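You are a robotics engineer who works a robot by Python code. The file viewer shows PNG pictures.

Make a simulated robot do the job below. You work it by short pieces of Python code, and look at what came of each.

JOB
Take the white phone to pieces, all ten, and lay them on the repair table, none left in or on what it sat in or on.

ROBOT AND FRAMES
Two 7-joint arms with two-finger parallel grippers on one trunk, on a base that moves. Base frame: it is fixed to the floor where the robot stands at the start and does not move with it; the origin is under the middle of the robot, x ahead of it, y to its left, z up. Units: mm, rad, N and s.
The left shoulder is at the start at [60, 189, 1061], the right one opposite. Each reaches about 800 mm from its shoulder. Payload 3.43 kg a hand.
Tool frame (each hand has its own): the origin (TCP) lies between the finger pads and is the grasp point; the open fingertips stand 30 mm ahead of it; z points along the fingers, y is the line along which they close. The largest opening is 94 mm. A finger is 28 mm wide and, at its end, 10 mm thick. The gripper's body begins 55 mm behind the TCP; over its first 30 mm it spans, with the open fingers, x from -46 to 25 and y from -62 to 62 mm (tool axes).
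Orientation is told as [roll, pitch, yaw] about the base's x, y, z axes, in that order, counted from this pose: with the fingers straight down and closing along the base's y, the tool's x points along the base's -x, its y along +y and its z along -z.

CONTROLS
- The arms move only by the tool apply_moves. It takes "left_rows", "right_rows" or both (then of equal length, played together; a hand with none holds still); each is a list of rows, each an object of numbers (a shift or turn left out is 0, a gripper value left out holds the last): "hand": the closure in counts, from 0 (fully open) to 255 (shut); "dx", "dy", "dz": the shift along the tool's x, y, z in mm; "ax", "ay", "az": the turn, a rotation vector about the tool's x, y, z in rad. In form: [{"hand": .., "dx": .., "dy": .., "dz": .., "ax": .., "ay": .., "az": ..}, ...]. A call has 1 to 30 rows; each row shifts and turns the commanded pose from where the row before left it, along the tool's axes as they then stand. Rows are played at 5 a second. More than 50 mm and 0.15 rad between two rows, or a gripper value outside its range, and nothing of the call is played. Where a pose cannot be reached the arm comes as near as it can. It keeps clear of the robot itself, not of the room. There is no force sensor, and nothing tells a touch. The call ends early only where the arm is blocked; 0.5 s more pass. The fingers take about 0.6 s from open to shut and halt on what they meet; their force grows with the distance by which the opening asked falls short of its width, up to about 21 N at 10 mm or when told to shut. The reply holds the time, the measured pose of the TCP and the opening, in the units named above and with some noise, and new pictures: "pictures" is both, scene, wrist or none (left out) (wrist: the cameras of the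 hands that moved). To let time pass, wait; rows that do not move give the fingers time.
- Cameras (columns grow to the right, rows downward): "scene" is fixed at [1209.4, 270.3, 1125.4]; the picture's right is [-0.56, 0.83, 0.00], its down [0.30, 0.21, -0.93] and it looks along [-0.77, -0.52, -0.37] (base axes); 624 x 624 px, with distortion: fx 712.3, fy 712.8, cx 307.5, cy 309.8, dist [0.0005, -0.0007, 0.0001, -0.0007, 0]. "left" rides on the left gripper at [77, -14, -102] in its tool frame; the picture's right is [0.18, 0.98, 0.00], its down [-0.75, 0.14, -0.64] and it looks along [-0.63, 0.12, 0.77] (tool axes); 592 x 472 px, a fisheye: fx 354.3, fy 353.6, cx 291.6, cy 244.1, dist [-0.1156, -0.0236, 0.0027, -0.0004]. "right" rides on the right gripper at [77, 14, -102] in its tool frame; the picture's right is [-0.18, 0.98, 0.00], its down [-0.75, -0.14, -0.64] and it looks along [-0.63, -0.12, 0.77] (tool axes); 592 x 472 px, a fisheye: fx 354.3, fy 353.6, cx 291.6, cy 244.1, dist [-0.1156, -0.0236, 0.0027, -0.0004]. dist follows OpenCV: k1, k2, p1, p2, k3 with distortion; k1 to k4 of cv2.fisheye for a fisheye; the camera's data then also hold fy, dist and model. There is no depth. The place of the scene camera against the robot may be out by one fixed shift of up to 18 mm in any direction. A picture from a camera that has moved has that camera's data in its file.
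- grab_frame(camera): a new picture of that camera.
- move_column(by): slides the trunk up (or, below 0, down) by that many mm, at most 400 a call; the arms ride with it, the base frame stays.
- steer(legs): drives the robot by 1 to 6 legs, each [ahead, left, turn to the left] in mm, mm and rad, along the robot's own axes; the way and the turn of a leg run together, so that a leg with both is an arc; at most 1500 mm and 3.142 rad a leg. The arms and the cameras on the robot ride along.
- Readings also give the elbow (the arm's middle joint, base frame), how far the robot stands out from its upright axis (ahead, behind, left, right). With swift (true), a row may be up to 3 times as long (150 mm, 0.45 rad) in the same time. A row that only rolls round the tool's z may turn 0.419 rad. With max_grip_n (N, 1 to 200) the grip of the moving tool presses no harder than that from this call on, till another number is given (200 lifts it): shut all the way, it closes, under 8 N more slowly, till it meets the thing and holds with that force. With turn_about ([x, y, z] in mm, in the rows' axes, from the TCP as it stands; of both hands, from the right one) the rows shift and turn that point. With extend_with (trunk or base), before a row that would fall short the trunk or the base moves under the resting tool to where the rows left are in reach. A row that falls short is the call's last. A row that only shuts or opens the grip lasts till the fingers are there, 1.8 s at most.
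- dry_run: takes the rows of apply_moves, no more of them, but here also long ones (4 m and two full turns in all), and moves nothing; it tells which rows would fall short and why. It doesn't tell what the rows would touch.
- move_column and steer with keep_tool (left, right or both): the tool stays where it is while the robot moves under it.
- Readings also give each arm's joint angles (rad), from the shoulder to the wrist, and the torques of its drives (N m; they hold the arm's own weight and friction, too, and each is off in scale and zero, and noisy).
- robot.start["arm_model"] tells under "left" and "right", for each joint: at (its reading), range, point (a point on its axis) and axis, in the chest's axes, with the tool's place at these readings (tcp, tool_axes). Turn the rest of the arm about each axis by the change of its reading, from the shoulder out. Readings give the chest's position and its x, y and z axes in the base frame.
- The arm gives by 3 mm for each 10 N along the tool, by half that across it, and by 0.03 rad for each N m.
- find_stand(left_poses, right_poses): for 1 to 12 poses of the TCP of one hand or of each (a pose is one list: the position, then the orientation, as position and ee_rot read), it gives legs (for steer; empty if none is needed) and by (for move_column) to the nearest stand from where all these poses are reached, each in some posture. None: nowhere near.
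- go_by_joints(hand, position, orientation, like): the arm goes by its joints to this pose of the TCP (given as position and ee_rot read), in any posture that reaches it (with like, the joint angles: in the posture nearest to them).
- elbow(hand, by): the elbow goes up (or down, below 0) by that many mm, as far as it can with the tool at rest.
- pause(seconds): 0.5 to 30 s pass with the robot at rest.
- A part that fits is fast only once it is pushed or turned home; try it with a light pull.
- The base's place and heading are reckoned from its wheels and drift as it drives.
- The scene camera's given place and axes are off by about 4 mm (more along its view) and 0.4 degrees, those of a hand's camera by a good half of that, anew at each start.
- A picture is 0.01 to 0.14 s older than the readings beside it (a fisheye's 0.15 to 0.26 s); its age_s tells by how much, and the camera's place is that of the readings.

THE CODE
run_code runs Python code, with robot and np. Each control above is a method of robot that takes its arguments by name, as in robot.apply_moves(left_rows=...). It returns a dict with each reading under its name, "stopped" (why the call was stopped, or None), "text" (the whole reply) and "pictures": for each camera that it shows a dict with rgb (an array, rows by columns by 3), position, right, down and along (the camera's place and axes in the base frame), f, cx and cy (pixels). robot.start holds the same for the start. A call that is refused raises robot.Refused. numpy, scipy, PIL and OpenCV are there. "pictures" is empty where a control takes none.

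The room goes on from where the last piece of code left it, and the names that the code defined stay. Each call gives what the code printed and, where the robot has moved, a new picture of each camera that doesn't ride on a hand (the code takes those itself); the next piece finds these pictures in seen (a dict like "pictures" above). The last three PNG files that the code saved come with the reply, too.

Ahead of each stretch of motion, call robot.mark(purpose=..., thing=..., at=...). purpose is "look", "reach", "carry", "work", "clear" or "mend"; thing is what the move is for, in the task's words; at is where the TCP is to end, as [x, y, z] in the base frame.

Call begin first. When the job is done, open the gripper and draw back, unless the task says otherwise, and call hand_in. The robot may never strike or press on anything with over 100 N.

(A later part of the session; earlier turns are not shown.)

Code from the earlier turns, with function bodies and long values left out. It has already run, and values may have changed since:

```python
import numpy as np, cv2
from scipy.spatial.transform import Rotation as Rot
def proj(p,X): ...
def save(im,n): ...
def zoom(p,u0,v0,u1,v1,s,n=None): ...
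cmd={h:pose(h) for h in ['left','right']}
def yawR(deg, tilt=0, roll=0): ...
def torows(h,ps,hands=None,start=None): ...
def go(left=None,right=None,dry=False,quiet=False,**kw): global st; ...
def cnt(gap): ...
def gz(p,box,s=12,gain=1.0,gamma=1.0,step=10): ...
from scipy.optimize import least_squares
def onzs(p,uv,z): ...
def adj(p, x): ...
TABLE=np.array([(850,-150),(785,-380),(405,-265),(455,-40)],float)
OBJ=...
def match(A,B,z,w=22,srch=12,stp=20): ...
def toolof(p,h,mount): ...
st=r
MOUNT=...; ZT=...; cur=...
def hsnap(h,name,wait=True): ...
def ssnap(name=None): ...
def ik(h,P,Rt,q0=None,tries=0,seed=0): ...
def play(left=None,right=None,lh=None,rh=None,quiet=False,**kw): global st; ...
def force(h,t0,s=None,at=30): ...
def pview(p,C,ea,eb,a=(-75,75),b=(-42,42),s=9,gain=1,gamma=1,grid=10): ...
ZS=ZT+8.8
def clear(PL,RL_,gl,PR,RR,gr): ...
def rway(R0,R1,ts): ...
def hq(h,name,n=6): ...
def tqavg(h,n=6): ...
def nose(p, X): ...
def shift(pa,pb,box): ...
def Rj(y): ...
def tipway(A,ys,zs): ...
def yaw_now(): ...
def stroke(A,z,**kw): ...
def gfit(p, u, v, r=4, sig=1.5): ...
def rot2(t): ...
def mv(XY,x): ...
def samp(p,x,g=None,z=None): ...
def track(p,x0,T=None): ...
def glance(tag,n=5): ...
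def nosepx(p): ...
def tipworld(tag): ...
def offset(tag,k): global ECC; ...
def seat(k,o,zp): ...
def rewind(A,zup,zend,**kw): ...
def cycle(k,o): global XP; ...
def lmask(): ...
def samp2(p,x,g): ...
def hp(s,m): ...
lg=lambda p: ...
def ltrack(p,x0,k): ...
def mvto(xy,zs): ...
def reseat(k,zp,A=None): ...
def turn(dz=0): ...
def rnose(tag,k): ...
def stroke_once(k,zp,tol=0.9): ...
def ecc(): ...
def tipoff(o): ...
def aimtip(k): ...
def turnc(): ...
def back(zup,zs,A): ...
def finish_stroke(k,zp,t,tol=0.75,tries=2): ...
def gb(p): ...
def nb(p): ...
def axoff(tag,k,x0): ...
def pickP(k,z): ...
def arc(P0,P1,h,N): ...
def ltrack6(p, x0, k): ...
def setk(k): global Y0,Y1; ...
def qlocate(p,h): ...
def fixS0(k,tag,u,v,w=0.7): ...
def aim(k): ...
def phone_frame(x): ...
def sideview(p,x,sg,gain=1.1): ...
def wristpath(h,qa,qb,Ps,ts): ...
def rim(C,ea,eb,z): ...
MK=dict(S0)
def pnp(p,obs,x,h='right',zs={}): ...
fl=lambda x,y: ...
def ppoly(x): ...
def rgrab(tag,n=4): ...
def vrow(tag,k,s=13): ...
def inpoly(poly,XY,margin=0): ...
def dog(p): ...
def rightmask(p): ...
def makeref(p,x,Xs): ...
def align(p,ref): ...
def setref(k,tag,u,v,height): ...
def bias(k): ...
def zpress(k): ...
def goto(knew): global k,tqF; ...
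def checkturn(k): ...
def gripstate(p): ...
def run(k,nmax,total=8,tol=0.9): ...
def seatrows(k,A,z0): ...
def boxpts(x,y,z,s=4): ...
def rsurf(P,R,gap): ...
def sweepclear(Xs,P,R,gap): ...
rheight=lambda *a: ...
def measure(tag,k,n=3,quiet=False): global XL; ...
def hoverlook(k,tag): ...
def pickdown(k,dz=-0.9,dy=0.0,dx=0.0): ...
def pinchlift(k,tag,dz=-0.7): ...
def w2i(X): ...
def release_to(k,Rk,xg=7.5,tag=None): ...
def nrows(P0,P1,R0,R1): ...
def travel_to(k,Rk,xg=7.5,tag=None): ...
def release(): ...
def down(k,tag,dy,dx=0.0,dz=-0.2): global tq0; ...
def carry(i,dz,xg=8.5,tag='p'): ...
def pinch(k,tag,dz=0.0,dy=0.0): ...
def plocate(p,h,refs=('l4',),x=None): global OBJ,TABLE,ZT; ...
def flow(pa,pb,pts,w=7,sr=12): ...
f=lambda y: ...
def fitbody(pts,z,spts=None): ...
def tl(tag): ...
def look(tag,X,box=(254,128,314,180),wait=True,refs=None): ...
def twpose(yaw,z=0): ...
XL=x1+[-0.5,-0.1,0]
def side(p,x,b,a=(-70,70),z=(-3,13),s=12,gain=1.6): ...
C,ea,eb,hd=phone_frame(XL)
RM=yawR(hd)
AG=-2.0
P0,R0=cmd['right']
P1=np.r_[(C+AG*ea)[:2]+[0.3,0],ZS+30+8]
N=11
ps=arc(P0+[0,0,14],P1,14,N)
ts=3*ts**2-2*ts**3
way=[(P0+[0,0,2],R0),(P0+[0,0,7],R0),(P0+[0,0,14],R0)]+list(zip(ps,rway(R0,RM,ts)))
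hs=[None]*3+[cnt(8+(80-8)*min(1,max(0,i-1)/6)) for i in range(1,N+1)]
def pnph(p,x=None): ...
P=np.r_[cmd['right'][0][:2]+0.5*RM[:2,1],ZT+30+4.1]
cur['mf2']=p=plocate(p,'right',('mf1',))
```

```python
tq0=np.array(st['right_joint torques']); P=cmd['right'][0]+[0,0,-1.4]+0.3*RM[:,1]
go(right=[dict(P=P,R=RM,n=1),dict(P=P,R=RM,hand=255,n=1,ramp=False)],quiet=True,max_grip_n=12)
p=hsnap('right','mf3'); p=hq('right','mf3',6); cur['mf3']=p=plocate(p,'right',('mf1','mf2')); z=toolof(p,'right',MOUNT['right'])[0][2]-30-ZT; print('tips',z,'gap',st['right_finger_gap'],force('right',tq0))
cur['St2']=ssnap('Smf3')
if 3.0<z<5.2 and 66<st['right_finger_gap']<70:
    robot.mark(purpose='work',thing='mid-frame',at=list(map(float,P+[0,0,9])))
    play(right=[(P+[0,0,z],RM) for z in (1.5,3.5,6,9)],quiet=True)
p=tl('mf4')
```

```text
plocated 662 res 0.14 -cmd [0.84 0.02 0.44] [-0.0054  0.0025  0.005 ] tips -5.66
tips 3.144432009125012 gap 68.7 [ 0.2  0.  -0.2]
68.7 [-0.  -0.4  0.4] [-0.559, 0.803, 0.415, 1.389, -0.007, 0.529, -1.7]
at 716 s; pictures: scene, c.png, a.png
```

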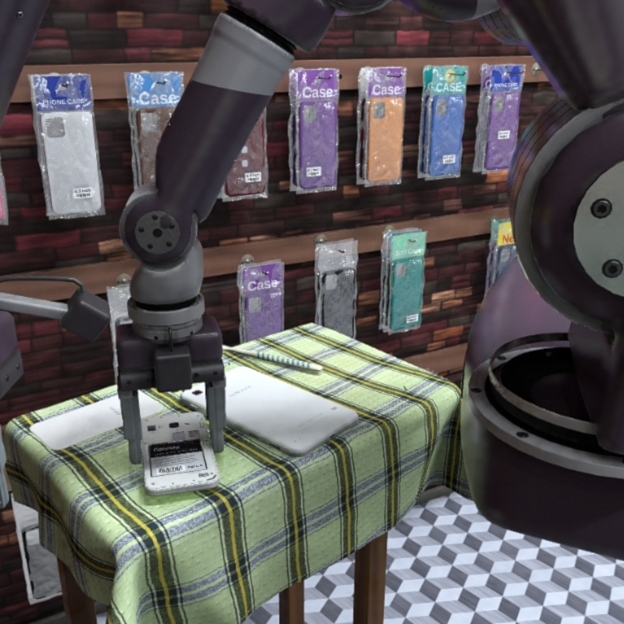

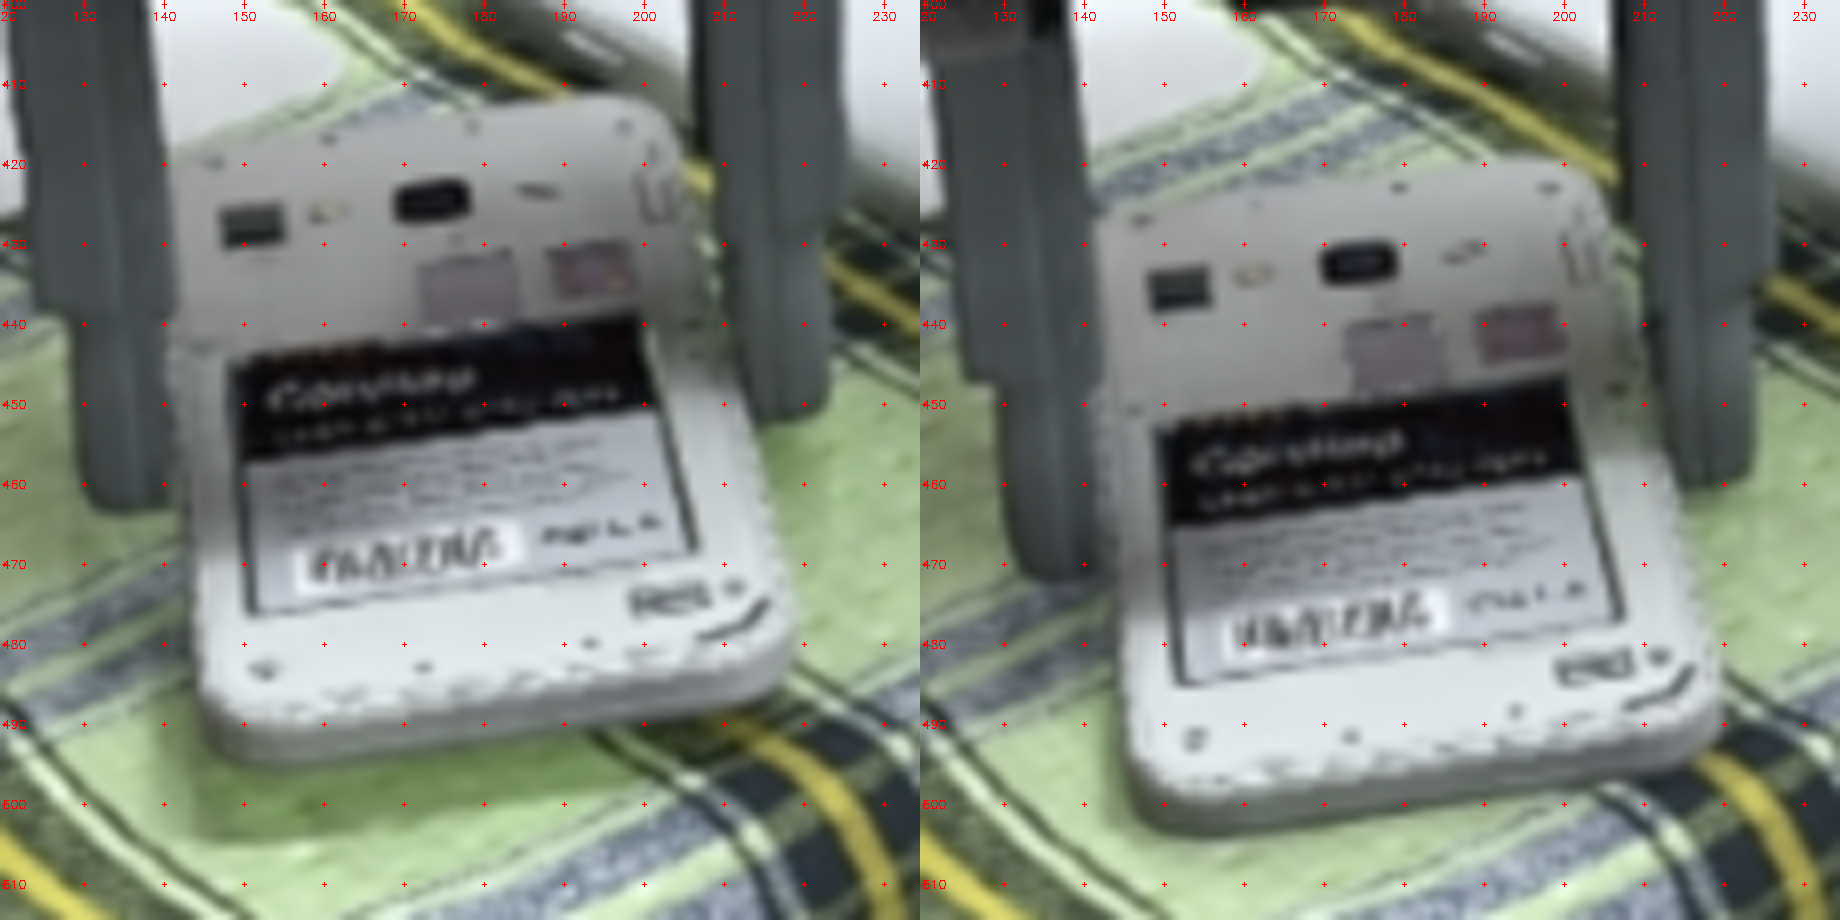

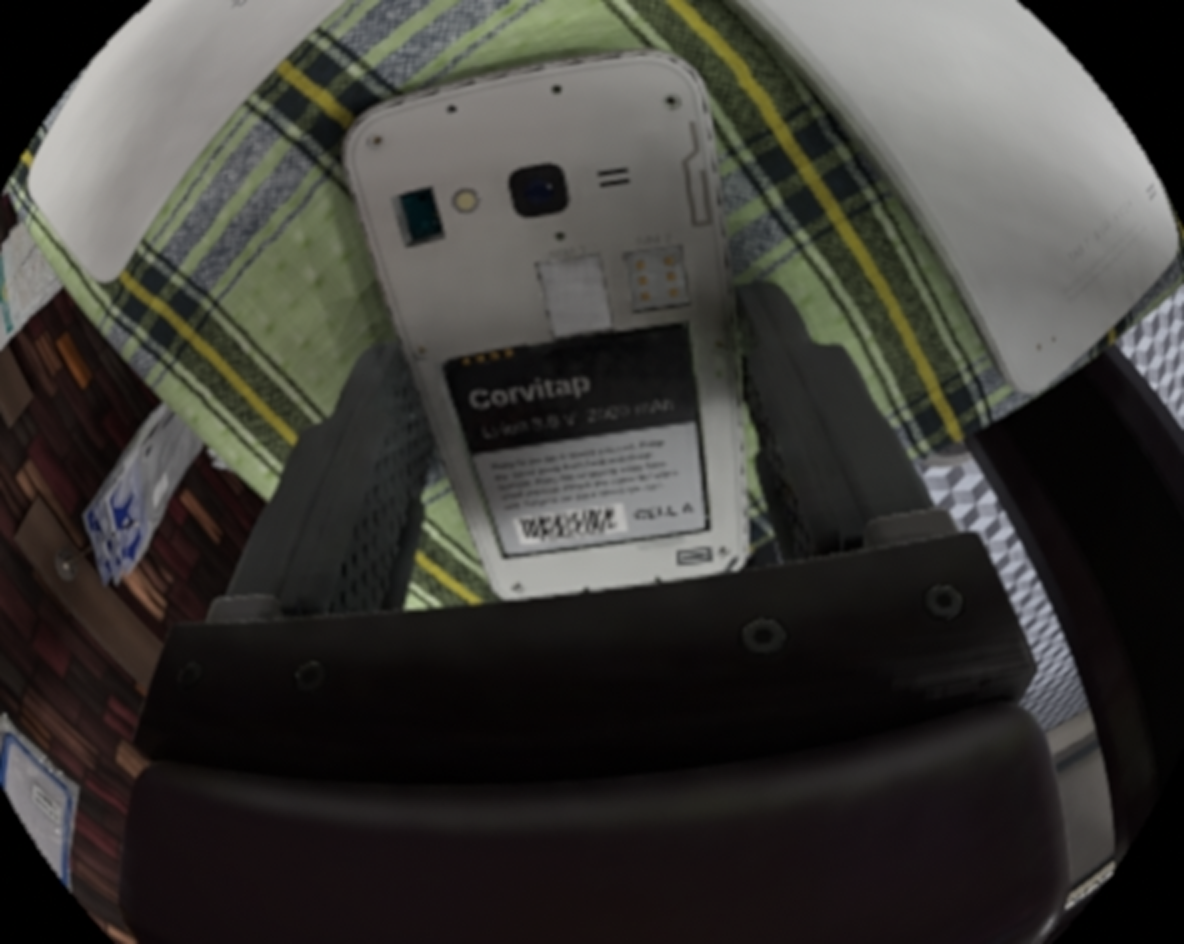

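```python
robot.mark(purpose='mend',thing='mid-frame',at=list(map(float,P+[0,0,1.7])))
play(right=[(P+[0,0,z],RM) for z in (5,2,0.3,-0.3)],quiet=True); print(force('right',tq0))
play(right=[(P+[0,0,-0.3],RM)],rh=[cnt(74)],quiet=True)
P2=P+[0,0,2.2]
play(right=[(P2,RM),(P2,RM)],quiet=True)
p=hsnap('right','mf5'); p=hq('right','mf5',6); cur['mf5']=p=plocate(p,'right',('mf1','mf2')); z=toolof(p,'right',MOUNT['right'])[0][2]-30-ZT; print('tips',z,'gap',st['right_finger_gap'],force('right',tq0))
```

```text
[-0.   0.   0.8]
plocated 723 res 0.1 -cmd [ 0.81 -0.42 -0.03] [-0.0049  0.0046  0.0063] tips -3.93
tips 4.874647396232035 gap 74.1 [ 0.1  0.  -0.2]
at 719 s; pictures: scene
```

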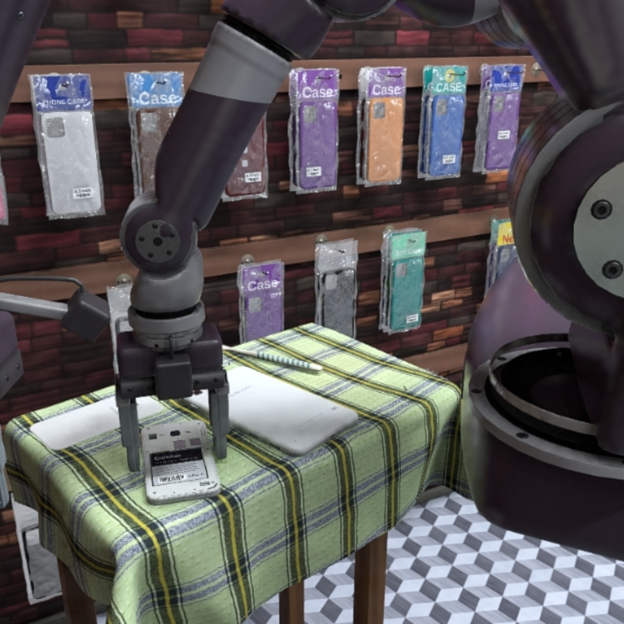

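```python
robot.mark(purpose='work',thing='mid-frame',at=list(map(float,P2+[0,0,6])))
play(right=[(P2,RM)],rh=[255],quiet=True,max_grip_n=12); print('gap',st['right_finger_gap'])
cur['St2']=ssnap('Smf5')
play(right=[(P2+[0,0,z],RM) for z in (1.5,3.5,6)],quiet=True)
p=tl('mf6'); p=plocate(p,'right',('mf1','mf2'))
```

```text
gap 69.0
69.0 [-0.3 -0.   0. ] [-0.557, 0.813, 0.403, 1.393, 0.003, 0.534, -1.714]
plocated 655 res 0.67 -cmd [-0.95 -1.69 -0.46] [ 0.0277 -0.0312  0.0008] tips 1.64
at 721 s; pictures: scene, c.png, a.png
```

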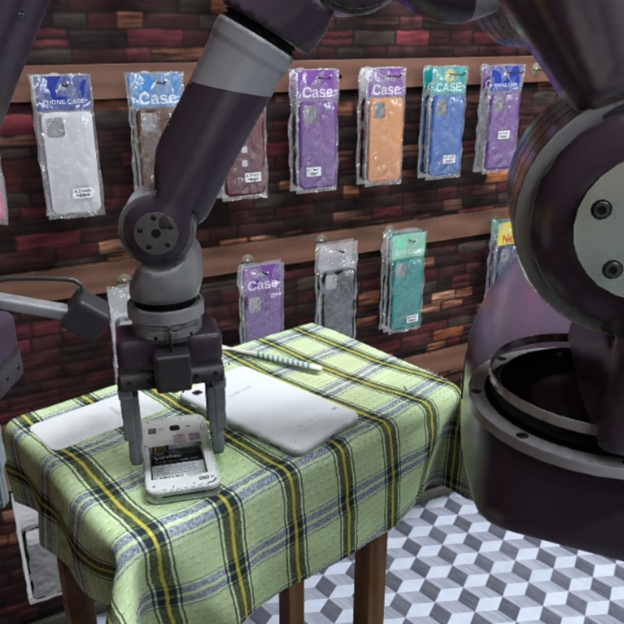

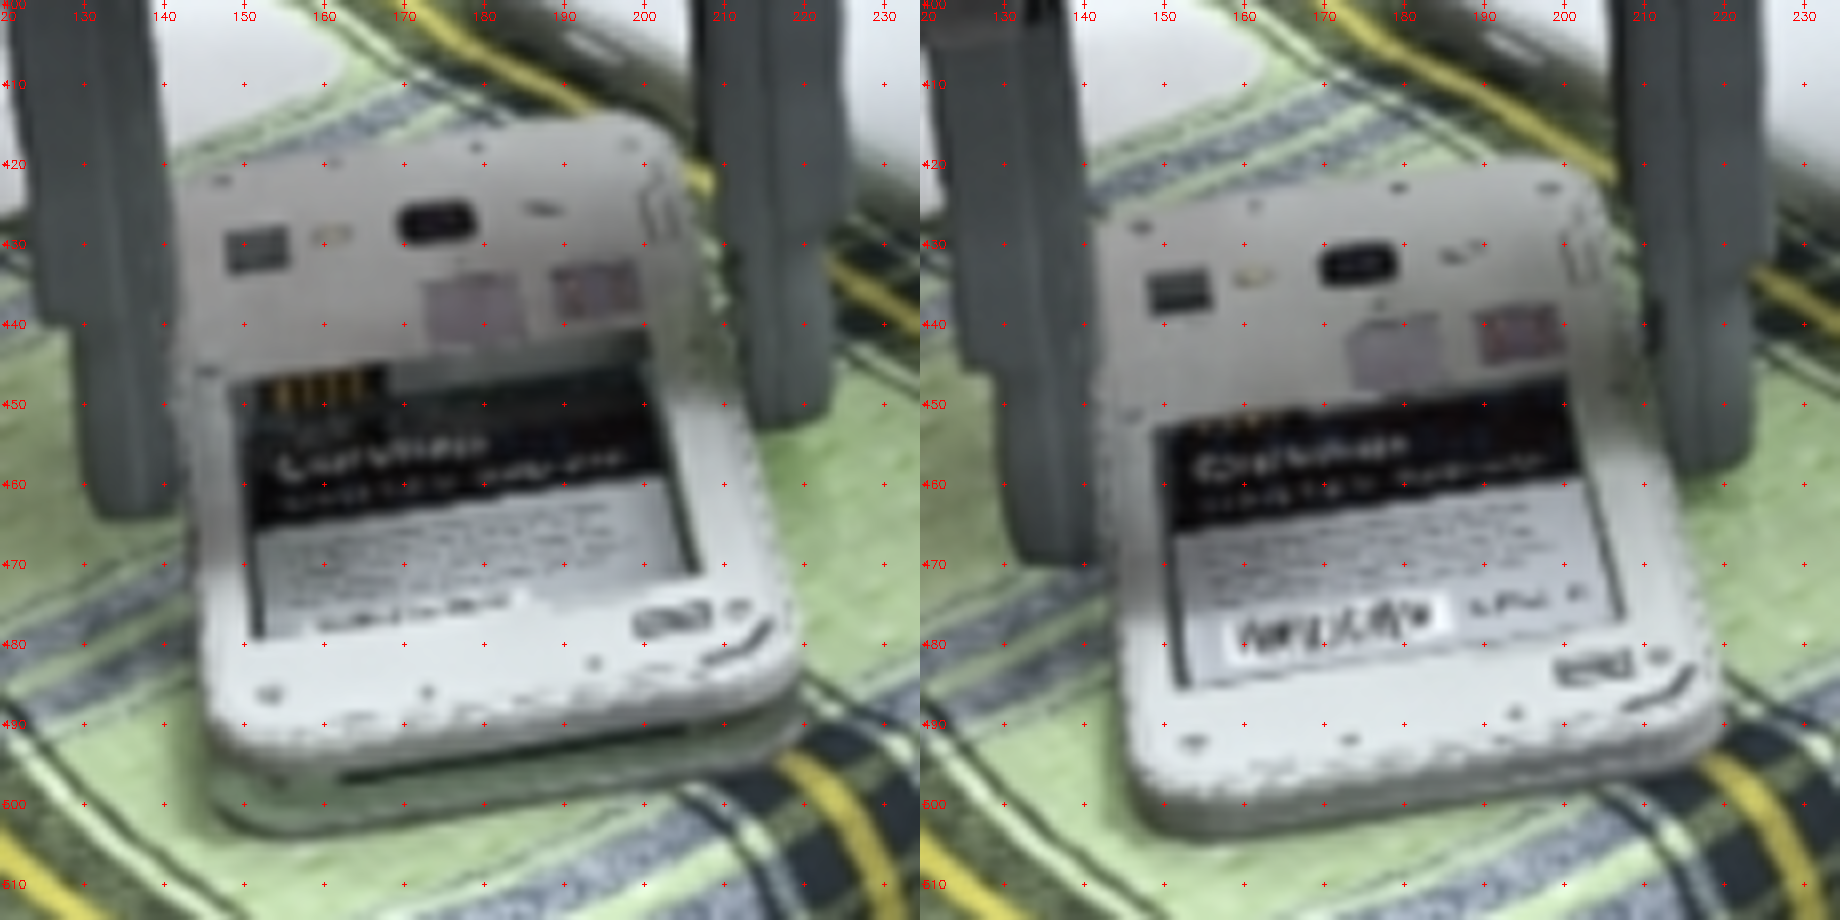

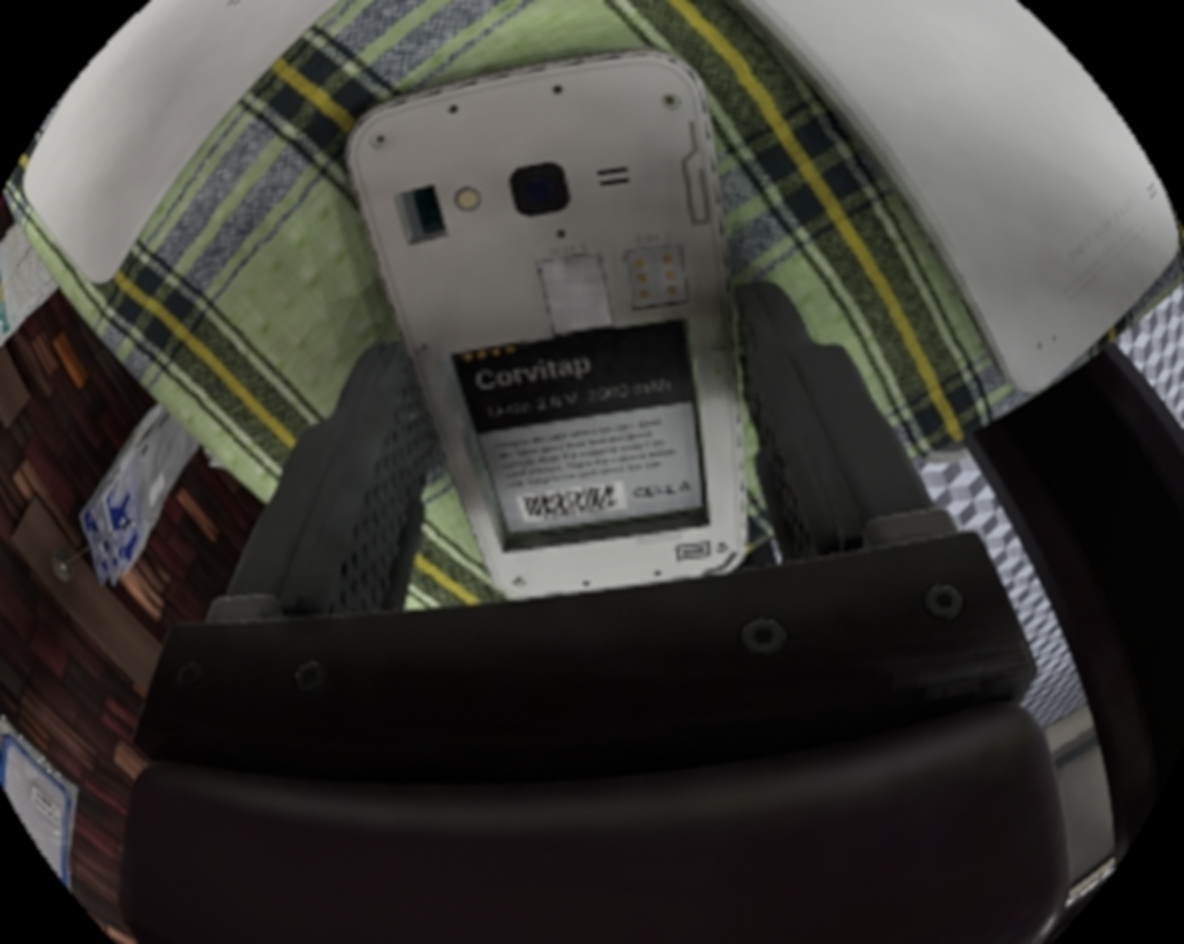

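```python
P0,R0=cmd['right']; RB=yawR(73); CB=np.array([448.,-203.]); PB=np.r_[CB+AG*np.array([np.cos(np.radians(73)),np.sin(np.radians(73))]),ZT+30+16]
N=15; ps=arc(P0+[0,0,12],PB,26,N); ts=np.clip((np.arange(1,N+1)/N-0.1)/0.7,0,1); ts=3*ts**2-2*ts**3
way=[(P0+[0,0,3],R0),(P0+[0,0,7],R0),(P0+[0,0,12],R0)]+list(zip(ps,rway(R0,RB,ts)))
print([ (round(p[0]),round(p[2]-30-ZT)) for p,r in way])
d=robot.dry_run(right_rows=torows('right',way+[(PB-[0,0,14],RB)]))['text']; print(d)
print(ik('right',PB,RB,np.array(st['right_joint angles'])))
if d.startswith('every'):
    robot.mark(purpose='carry',thing='mid-frame',at=list(map(float,PB-[0,0,13.5])))
    play(right=way)
    p=hsnap('right','mf7'); p=hq('right','mf7',6); cur['mf7']=p=qlocate(p,'right'); Pr,Rr=toolof(p,'right',MOUNT['right']); print(p['nloc'],(Pr-cmd['right'][0]).round(2))
    save(zoom(p,0,0,592,472,2),'a.png'); s=ssnap('Smf7'); s=hq('scene','Smf7',10); save(gz(s,(120,400,235,515),8,1,1,10),'b.png')
```

```text
[(762, 14), (762, 18), (762, 23), (761, 26), (756, 31), (745, 36), (725, 40), (698, 44), (664, 47), (625, 48), (584, 48), (545, 46), (511, 42), (484, 37), (465, 32), (453, 26), (449, 20), (447, 16)]
every row is in reach
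(np.float64(0.0007080919903214171), array([ 0.22776663,  0.57913756,  0.54259384,  1.74092166,  0.00622906,
        0.27801003, -2.94632936]))
t 726.1 stopped None {"right joints allow a turn about the tool's z of": [5.934, 0.0]}
right [ 448.9 -205.6  774.3] [0.0, 0.002, 1.27] gap 69.0 err [ 1.5 -0.7 -1.4] [-0.     0.002  0.004] q [0.218, 0.578, 0.557, 1.731, -0.009, 0.272, -2.916] tq [-0.18, -8.17, -6.64, -2.46, 0.08, -0.12, 0.04]
55 [ 0.57 -0.29 -1.44]
at 727 s; pictures: scene, a.png, b.png
```

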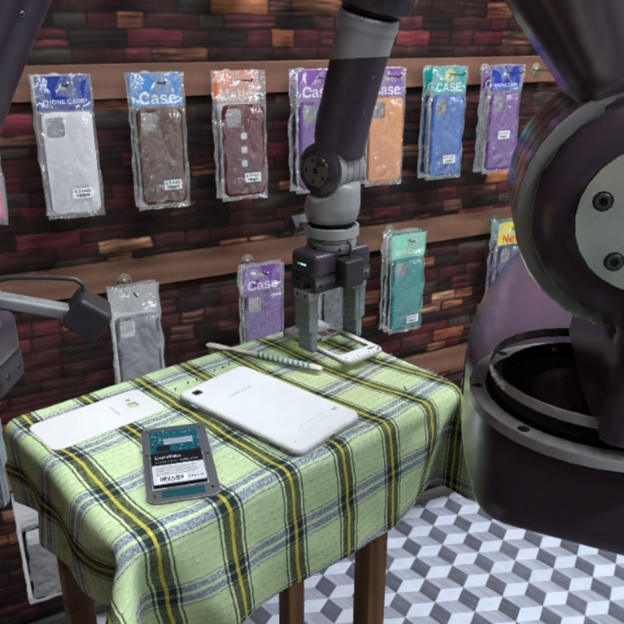

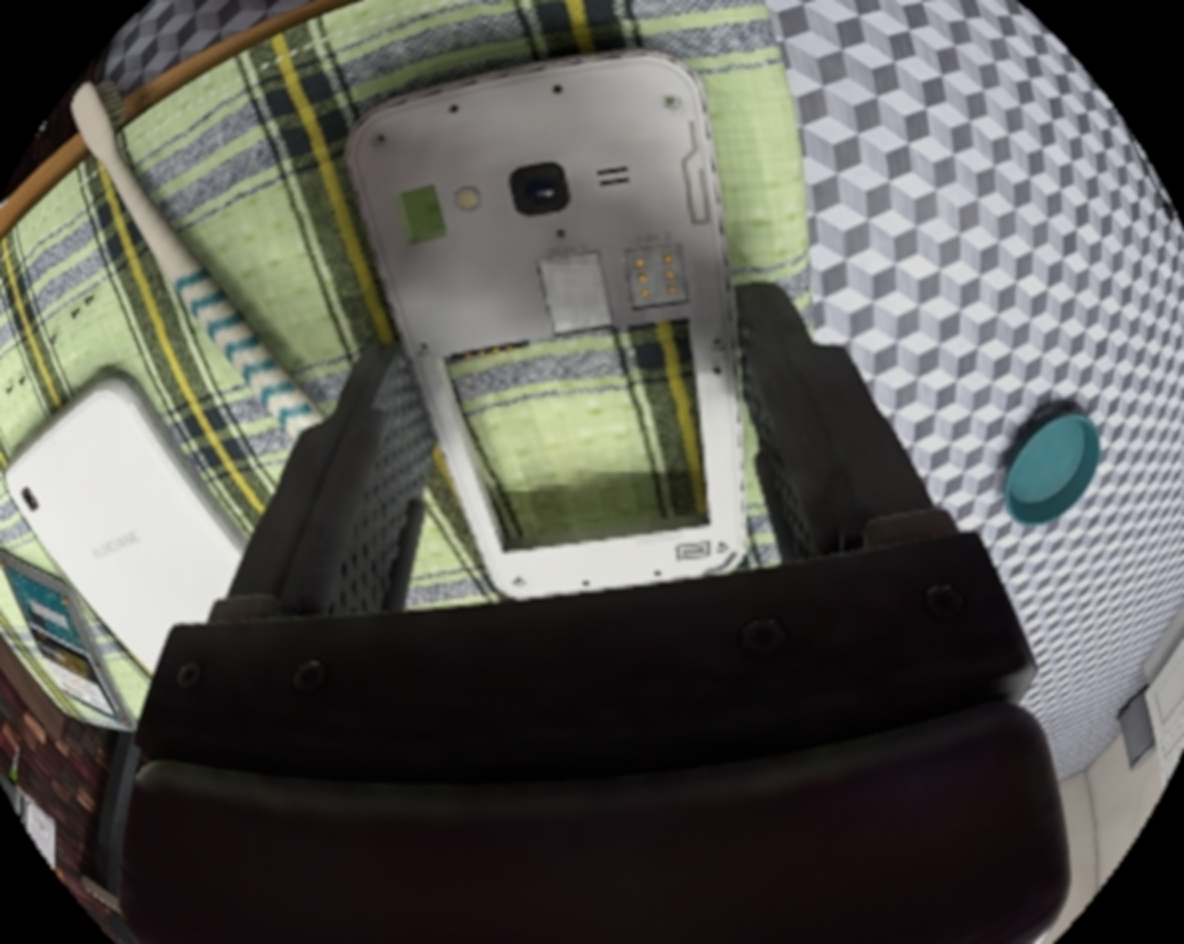

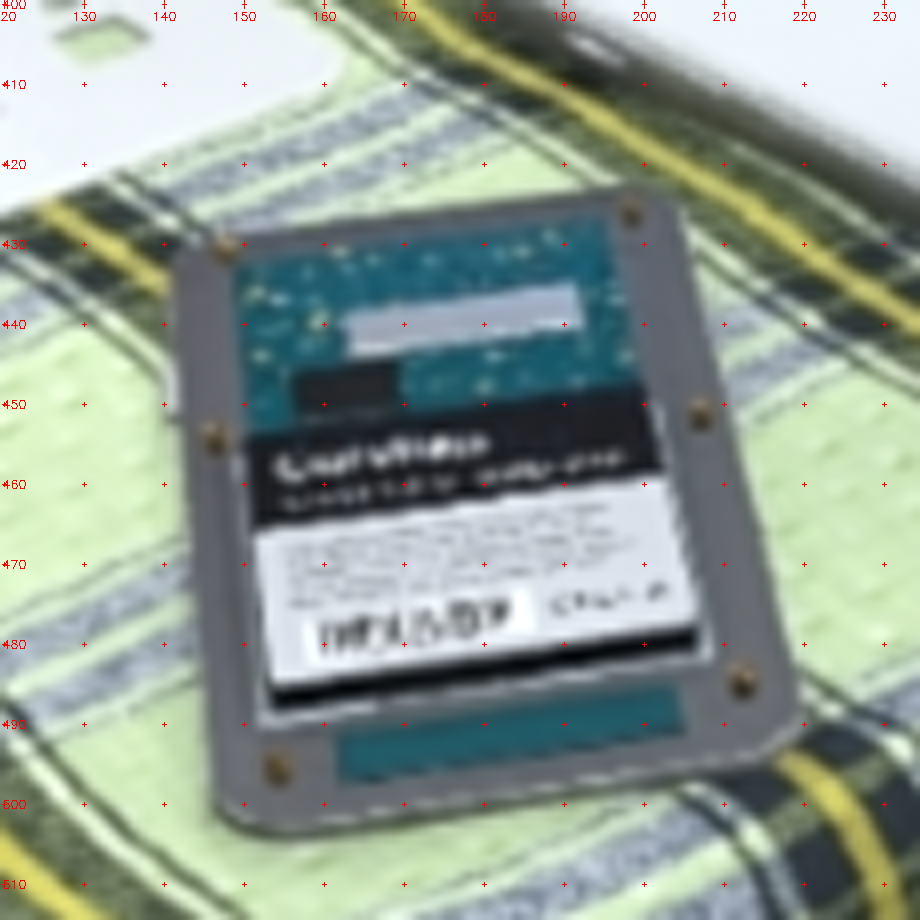

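```python
tq0=np.array(st['right_joint torques']); P=np.r_[PB[:2],ZT+30+3.2]
play(right=[(P+[0,0,z],RB) for z in (8,3.5,1,0)],quiet=True)
p=hsnap('right','mf8'); p=hq('right','mf8',6); cur['mf8']=p=qlocate(p,'right'); Pr,Rr=toolof(p,'right',MOUNT['right']); print(p['nloc'],(Pr-cmd['right'][0]).round(2),'tips',Pr[2]-30-ZT,force('right',tq0))
save(zoom(p,0,0,592,472,2),'a.png'); s=ssnap('Smf8'); save(gz(s,(270,310,400,390),8,1,1,10),'b.png')
```

```text
80 [ 0.36  1.41 -0.67] tips 2.5264376568491116 [0.3 0.2 0.1]
at 728 s; pictures: scene, a.png, b.png
```

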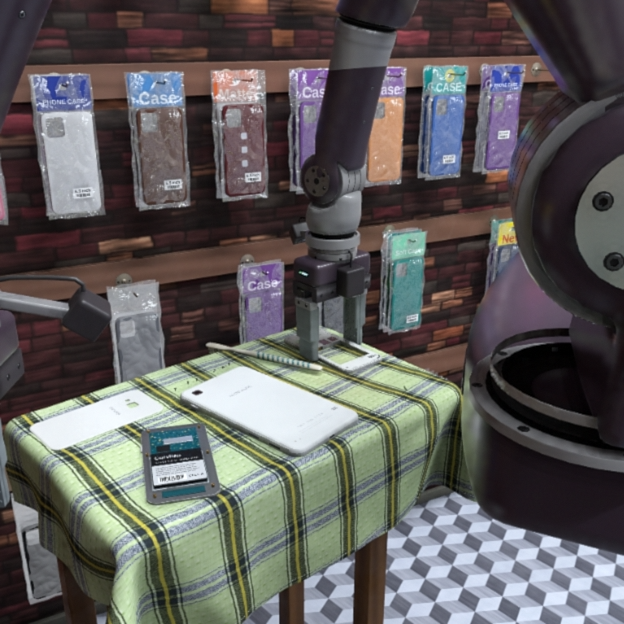

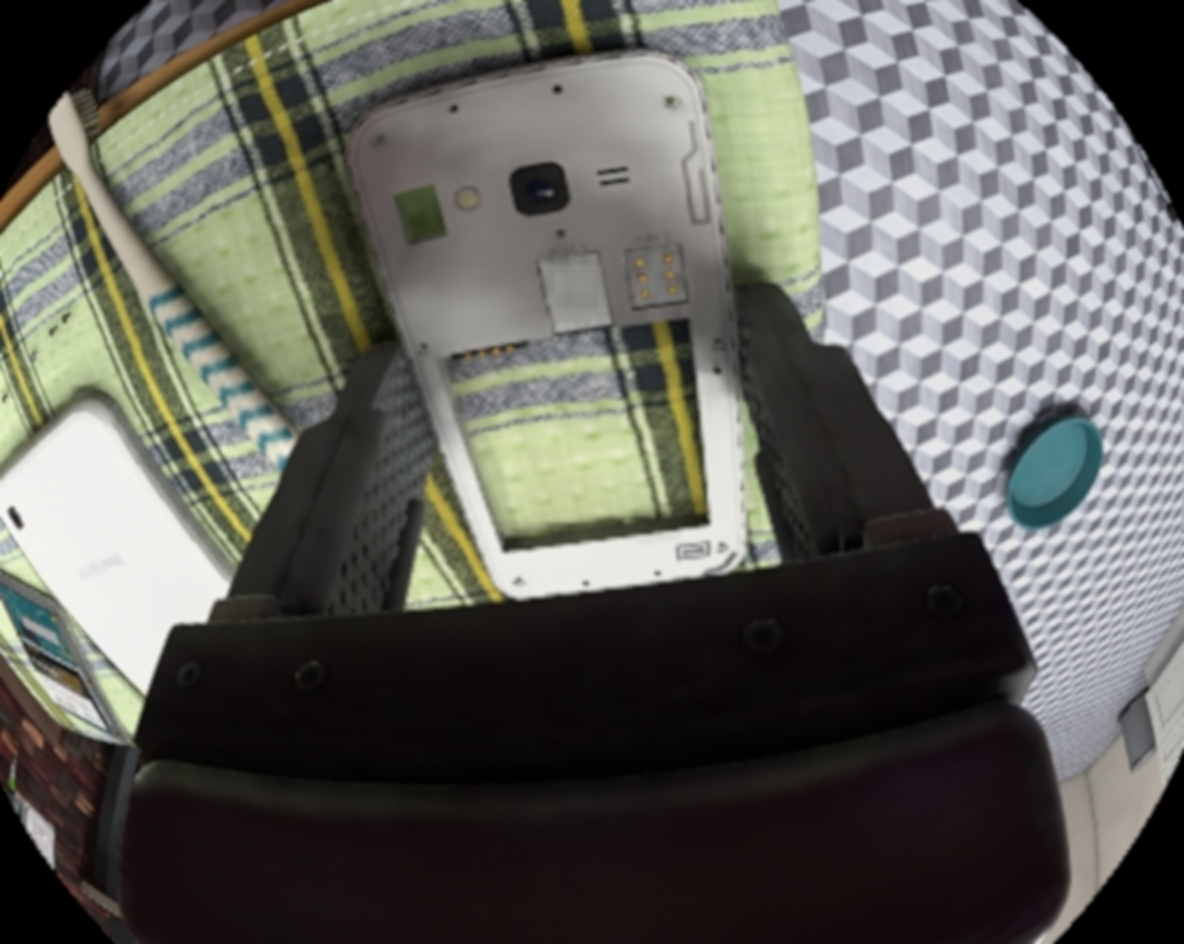

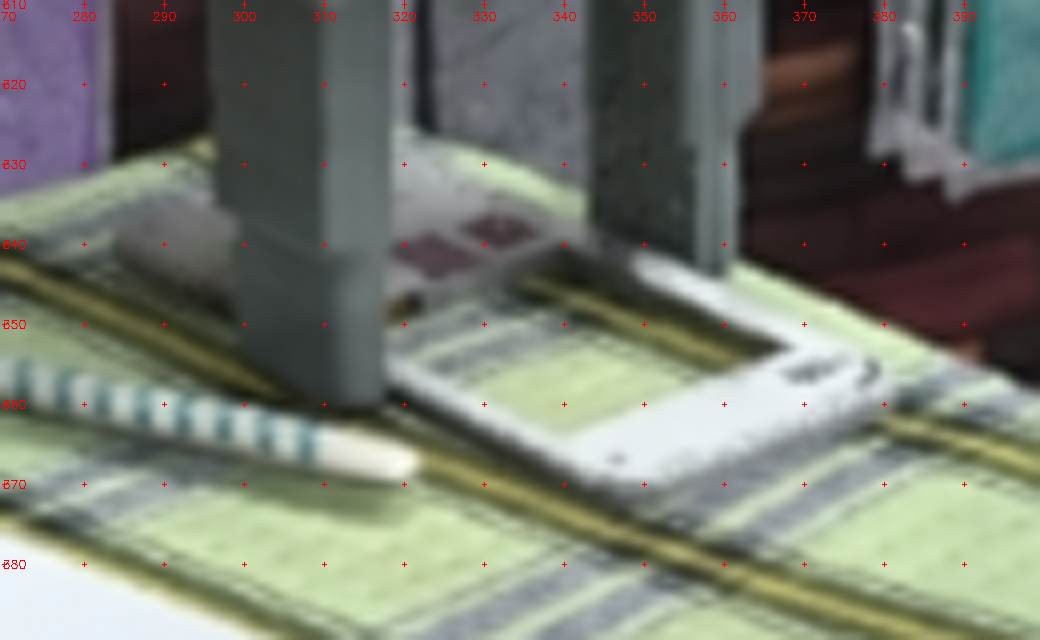

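```python
P=cmd['right'][0]-[0,0,0.7]
play(right=[(P,RB)],quiet=True); print(force('right',tq0))
robot.mark(purpose='clear',thing='mid-frame',at=list(map(float,P+[0,0,16])))
play(right=[(P,RB)],rh=[cnt(75)],quiet=True)
x1,e=track(cur['Smf5'],XL); x1,e=track(cur['Smf5'],x1); XF=x1+[-0.5,-0.1,0]; C,ea,eb,hd=phone_frame(XF); print(C,hd,e)
RM=yawR(hd); P1=np.r_[(C+17.5*ea-1.3*eb)[:2]+[-0.5,0],ZS+30+7]
N=15; ps=arc(P+[0,0,16],P1,20,N); ts=np.clip((np.arange(1,N+1)/N-0.1)/0.7,0,1); ts=3*ts**2-2*ts**3
way=[(P+[0,0,3],RB),(P+[0,0,9],RB),(P+[0,0,16],RB)]+list(zip(ps,rway(RB,RM,ts)))
hs=[None]*3+[cnt(75+(63-75)*min(1,max(0,i-4)/3)) for i in range(1,N+1)]
robot.mark(purpose='reach',thing='battery',at=list(map(float,P1)))
play(right=way,rh=hs)
p=look('bt1',C); p=hq('right','bt1',12); save(pview(p,C-[0,0,0.7],ea,eb,s=8,gain=1.3),'b.png')
```

```text
[ 0.1 -0.   0.1]
[ 763.4622957  -194.11239366  738.54293718] 47.19263484413136 0.0256497859954834
t 734.6 stopped None {"right joints allow a turn about the tool's z of": [4.538, -1.222]}
right [ 776.1 -182.7  776.2] [0.0, 0.002, 0.82] gap 62.7 err [ 0.3 -0.5  0.7] [-0.     0.002  0.004] q [-0.602, 0.803, 0.408, 1.398, -0.003, 0.531, -1.653] tq [0.11, -10.17, -7.5, -3.57, 0.04, -0.1, 0.04]
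located 0 [-0.45  0.28  1.28] tips 8.28 predicted 281.1 139.1 in tool [17.02  0.36 38.3 ] gap 62.7
at 735 s; pictures: scene, a.png, b.png
```

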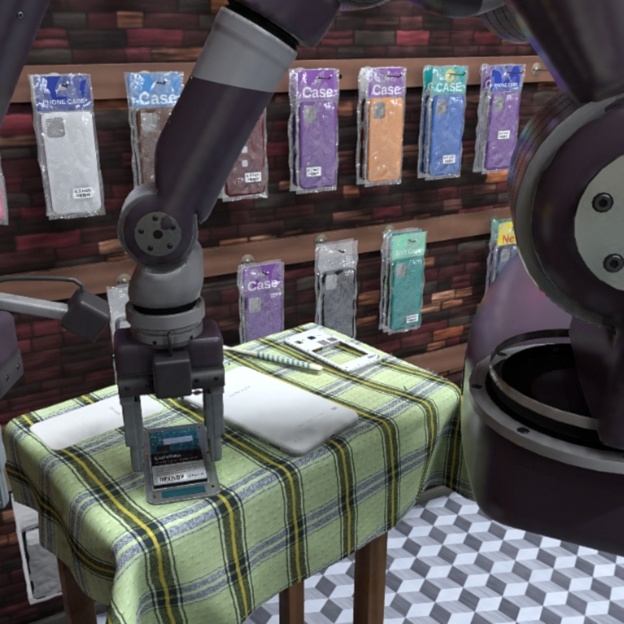

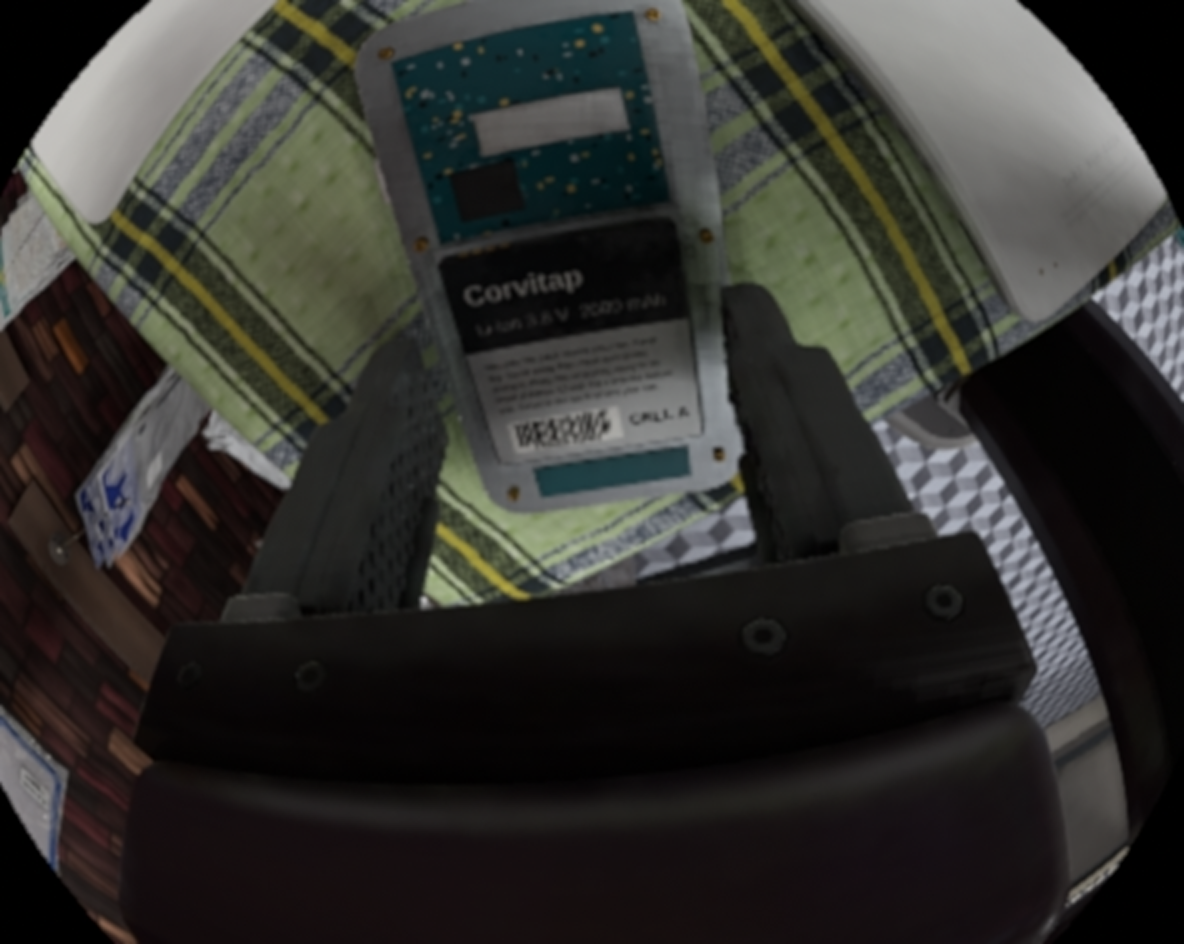

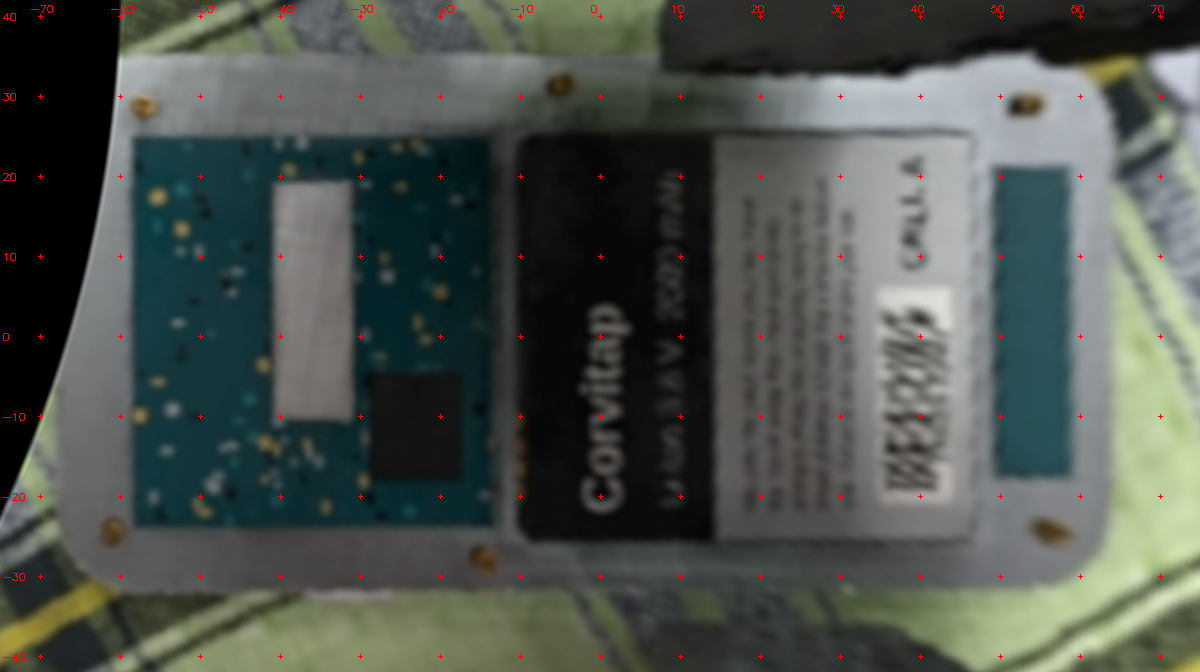

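```python
def bfit(p):
    # battery top relative to the tool, from its label in the picture taken before the mid-frame came off
    ref=cur['mf1']; C0,ea0,eb0,_=phone_frame(XL); zb=ZS-0.7
    global TABLE,OBJ
    sv=(TABLE,OBJ); TABLE=np.array([(C0+a*ea0+b*eb0)[:2] for a,b in((-9,-26),(-9,22),(45,22),(45,-26))]); OBJ={}
    try:
        q=p
        for it in range(3):
            m=match(q,ref,zb,w=10,srch=8,stp=4); Xs=onzs(ref,m[:,2:],zb); uv=m[:,:2]
            def f(x):
                e=(proj(adj(p,x),Xs)-uv).ravel()/0.4
                return np.r_[np.sign(e)*np.sqrt(2*(np.sqrt(1+e*e)-1))*0.5,x[:3]/3,x[3:]/[0.003,0.003,0.01]]
            s=least_squares(f,np.zeros(6),x_scale=[1,1,1,.003,.003,.003]); q=adj(p,s.x)
    finally: TABLE,OBJ=sv
    Pr,Rr=toolof(q,'right',MOUNT['right']); B=C0+17.8*ea0-1.6*eb0-[0,0,0.7]
    print(len(uv),'res',np.median(np.abs(proj(q,Xs)-uv)).round(2),'battery top centre in tool',(Rr.T@(B-Pr)).round(2),'its long axis in tool',(Rr.T@ea0).round(4)); return Rr.T@(B-Pr)
o=bfit(cur['bt1'])
tq0=np.array(st['right_joint torques']); P0=cmd['right'][0]
P=P0+RM@np.array([o[0]*0.8,(o[1]+0.4)*0.8,0]); P[2]=ZT+30+5.1-0.4
robot.mark(purpose='reach',thing='battery',at=list(map(float,P)))
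play(right=[(P+[0,0,z],RM) for z in (7,3.5,1,0)],rh=[cnt(59)]*4,quiet=True)
p=hsnap('right','bt2'); p=hq('right','bt2',8); o=bfit(p); print(force('right',tq0),st['right_finger_gap']); save(zoom(p,0,0,592,472,2),'a.png')
s=ssnap('Sbt2'); s=hq('scene','Sbt2',6); save(gz(s,(120,400,235,515),8,1.2,1,10),'b.png')
```

```text
192 res 0.15 battery top centre in tool [-0.28  0.45 37.39] its long axis in tool [-1.0e+00  3.2e-03 -8.0e-04]
166 res 0.15 battery top centre in tool [ 0.64 -1.64 26.63] its long axis in tool [-1.0e+00  3.1e-03 -6.0e-04]
[-0.1 -0.1 -0.1] 58.7
at 737 s; pictures: scene, a.png, b.png
```

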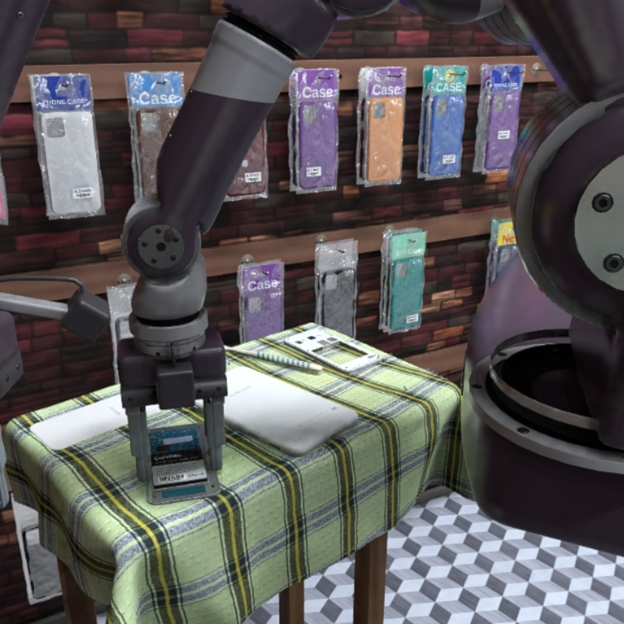

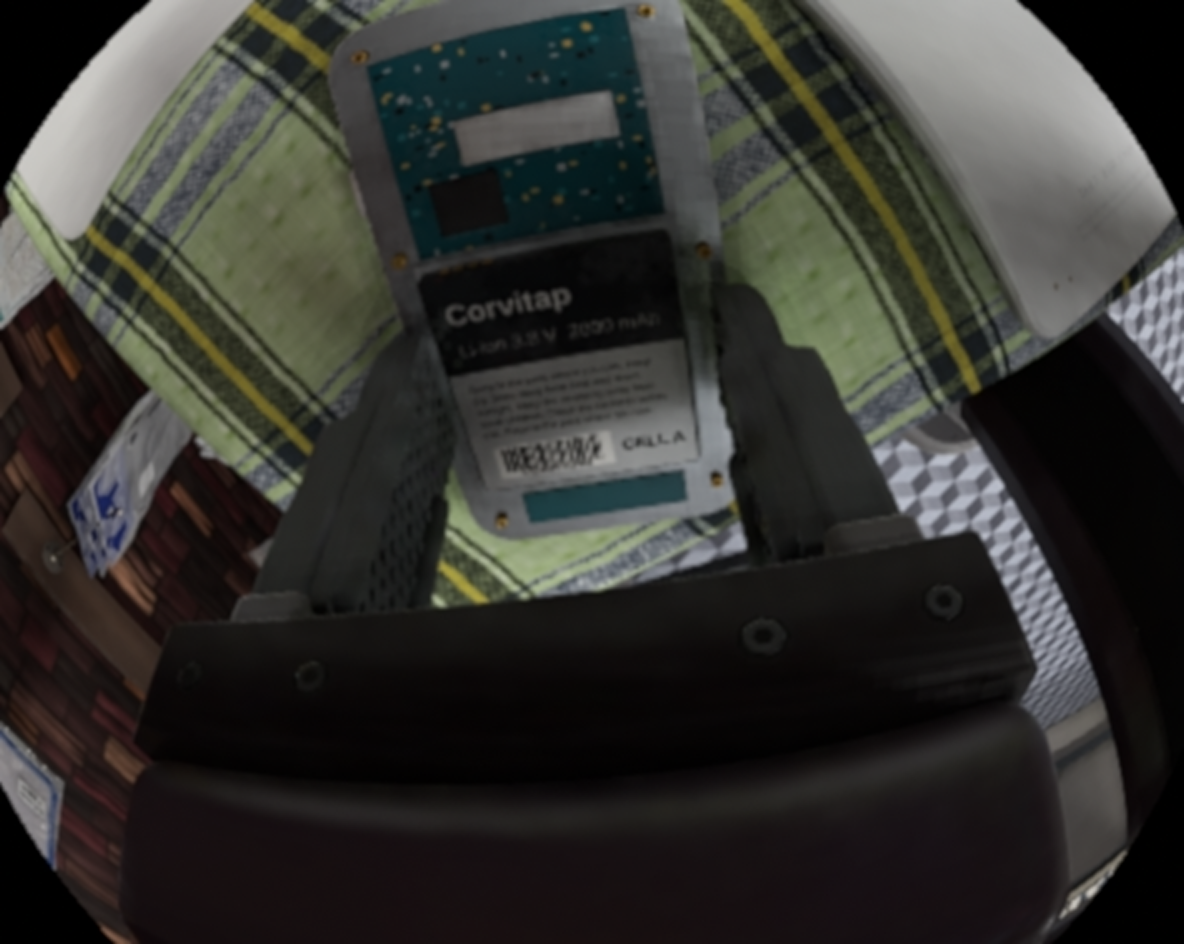

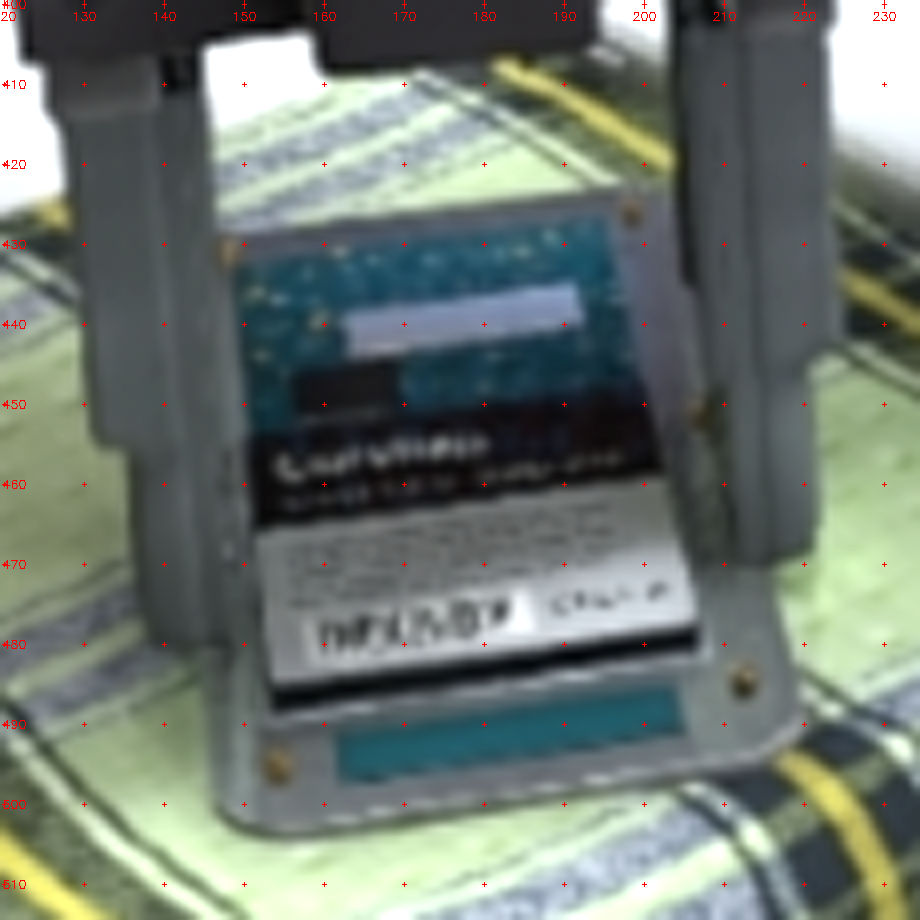

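```python
P=cmd['right'][0]+[0,0,0.9]-1.2*RM[:,1]
play(right=[(P,RM),(P,RM)],rh=[None,None],quiet=True,max_grip_n=10)
play(right=[(P,RM)],rh=[255],quiet=True,max_grip_n=10); print('gap',st['right_finger_gap'])
cur['St2']=ssnap('Sbt3')
robot.mark(purpose='work',thing='battery',at=list(map(float,P+[0,0,7])))
play(right=[(P+[0,0,z],RM) for z in (1.5,4,7)],quiet=True)
p=tl('bt4'); o=bfit(p); PBT=P.copy()
```

```text
Traceback (most recent call last):
  File "code228", line 2, in <module>
    play(right=[(P,RM),(P,RM)],rh=[None,None],quiet=True,max_grip_n=10)
    ~~~~^^^^^^^^^^^^^^^^^^^^^^^^^^^^^^^^^^^^^^^^^^^^^^^^^^^^^^^^^^^^^^^
  File "code28", line 11, in play
    if g: grip[h]=[x for x in g if x is not None][-1]
                  ~~~~~~~~~~~~~~~~~~~~~~~~~~~~~~~^^^^
IndexError: list index out of range
at 737 s; pictures: scene
```

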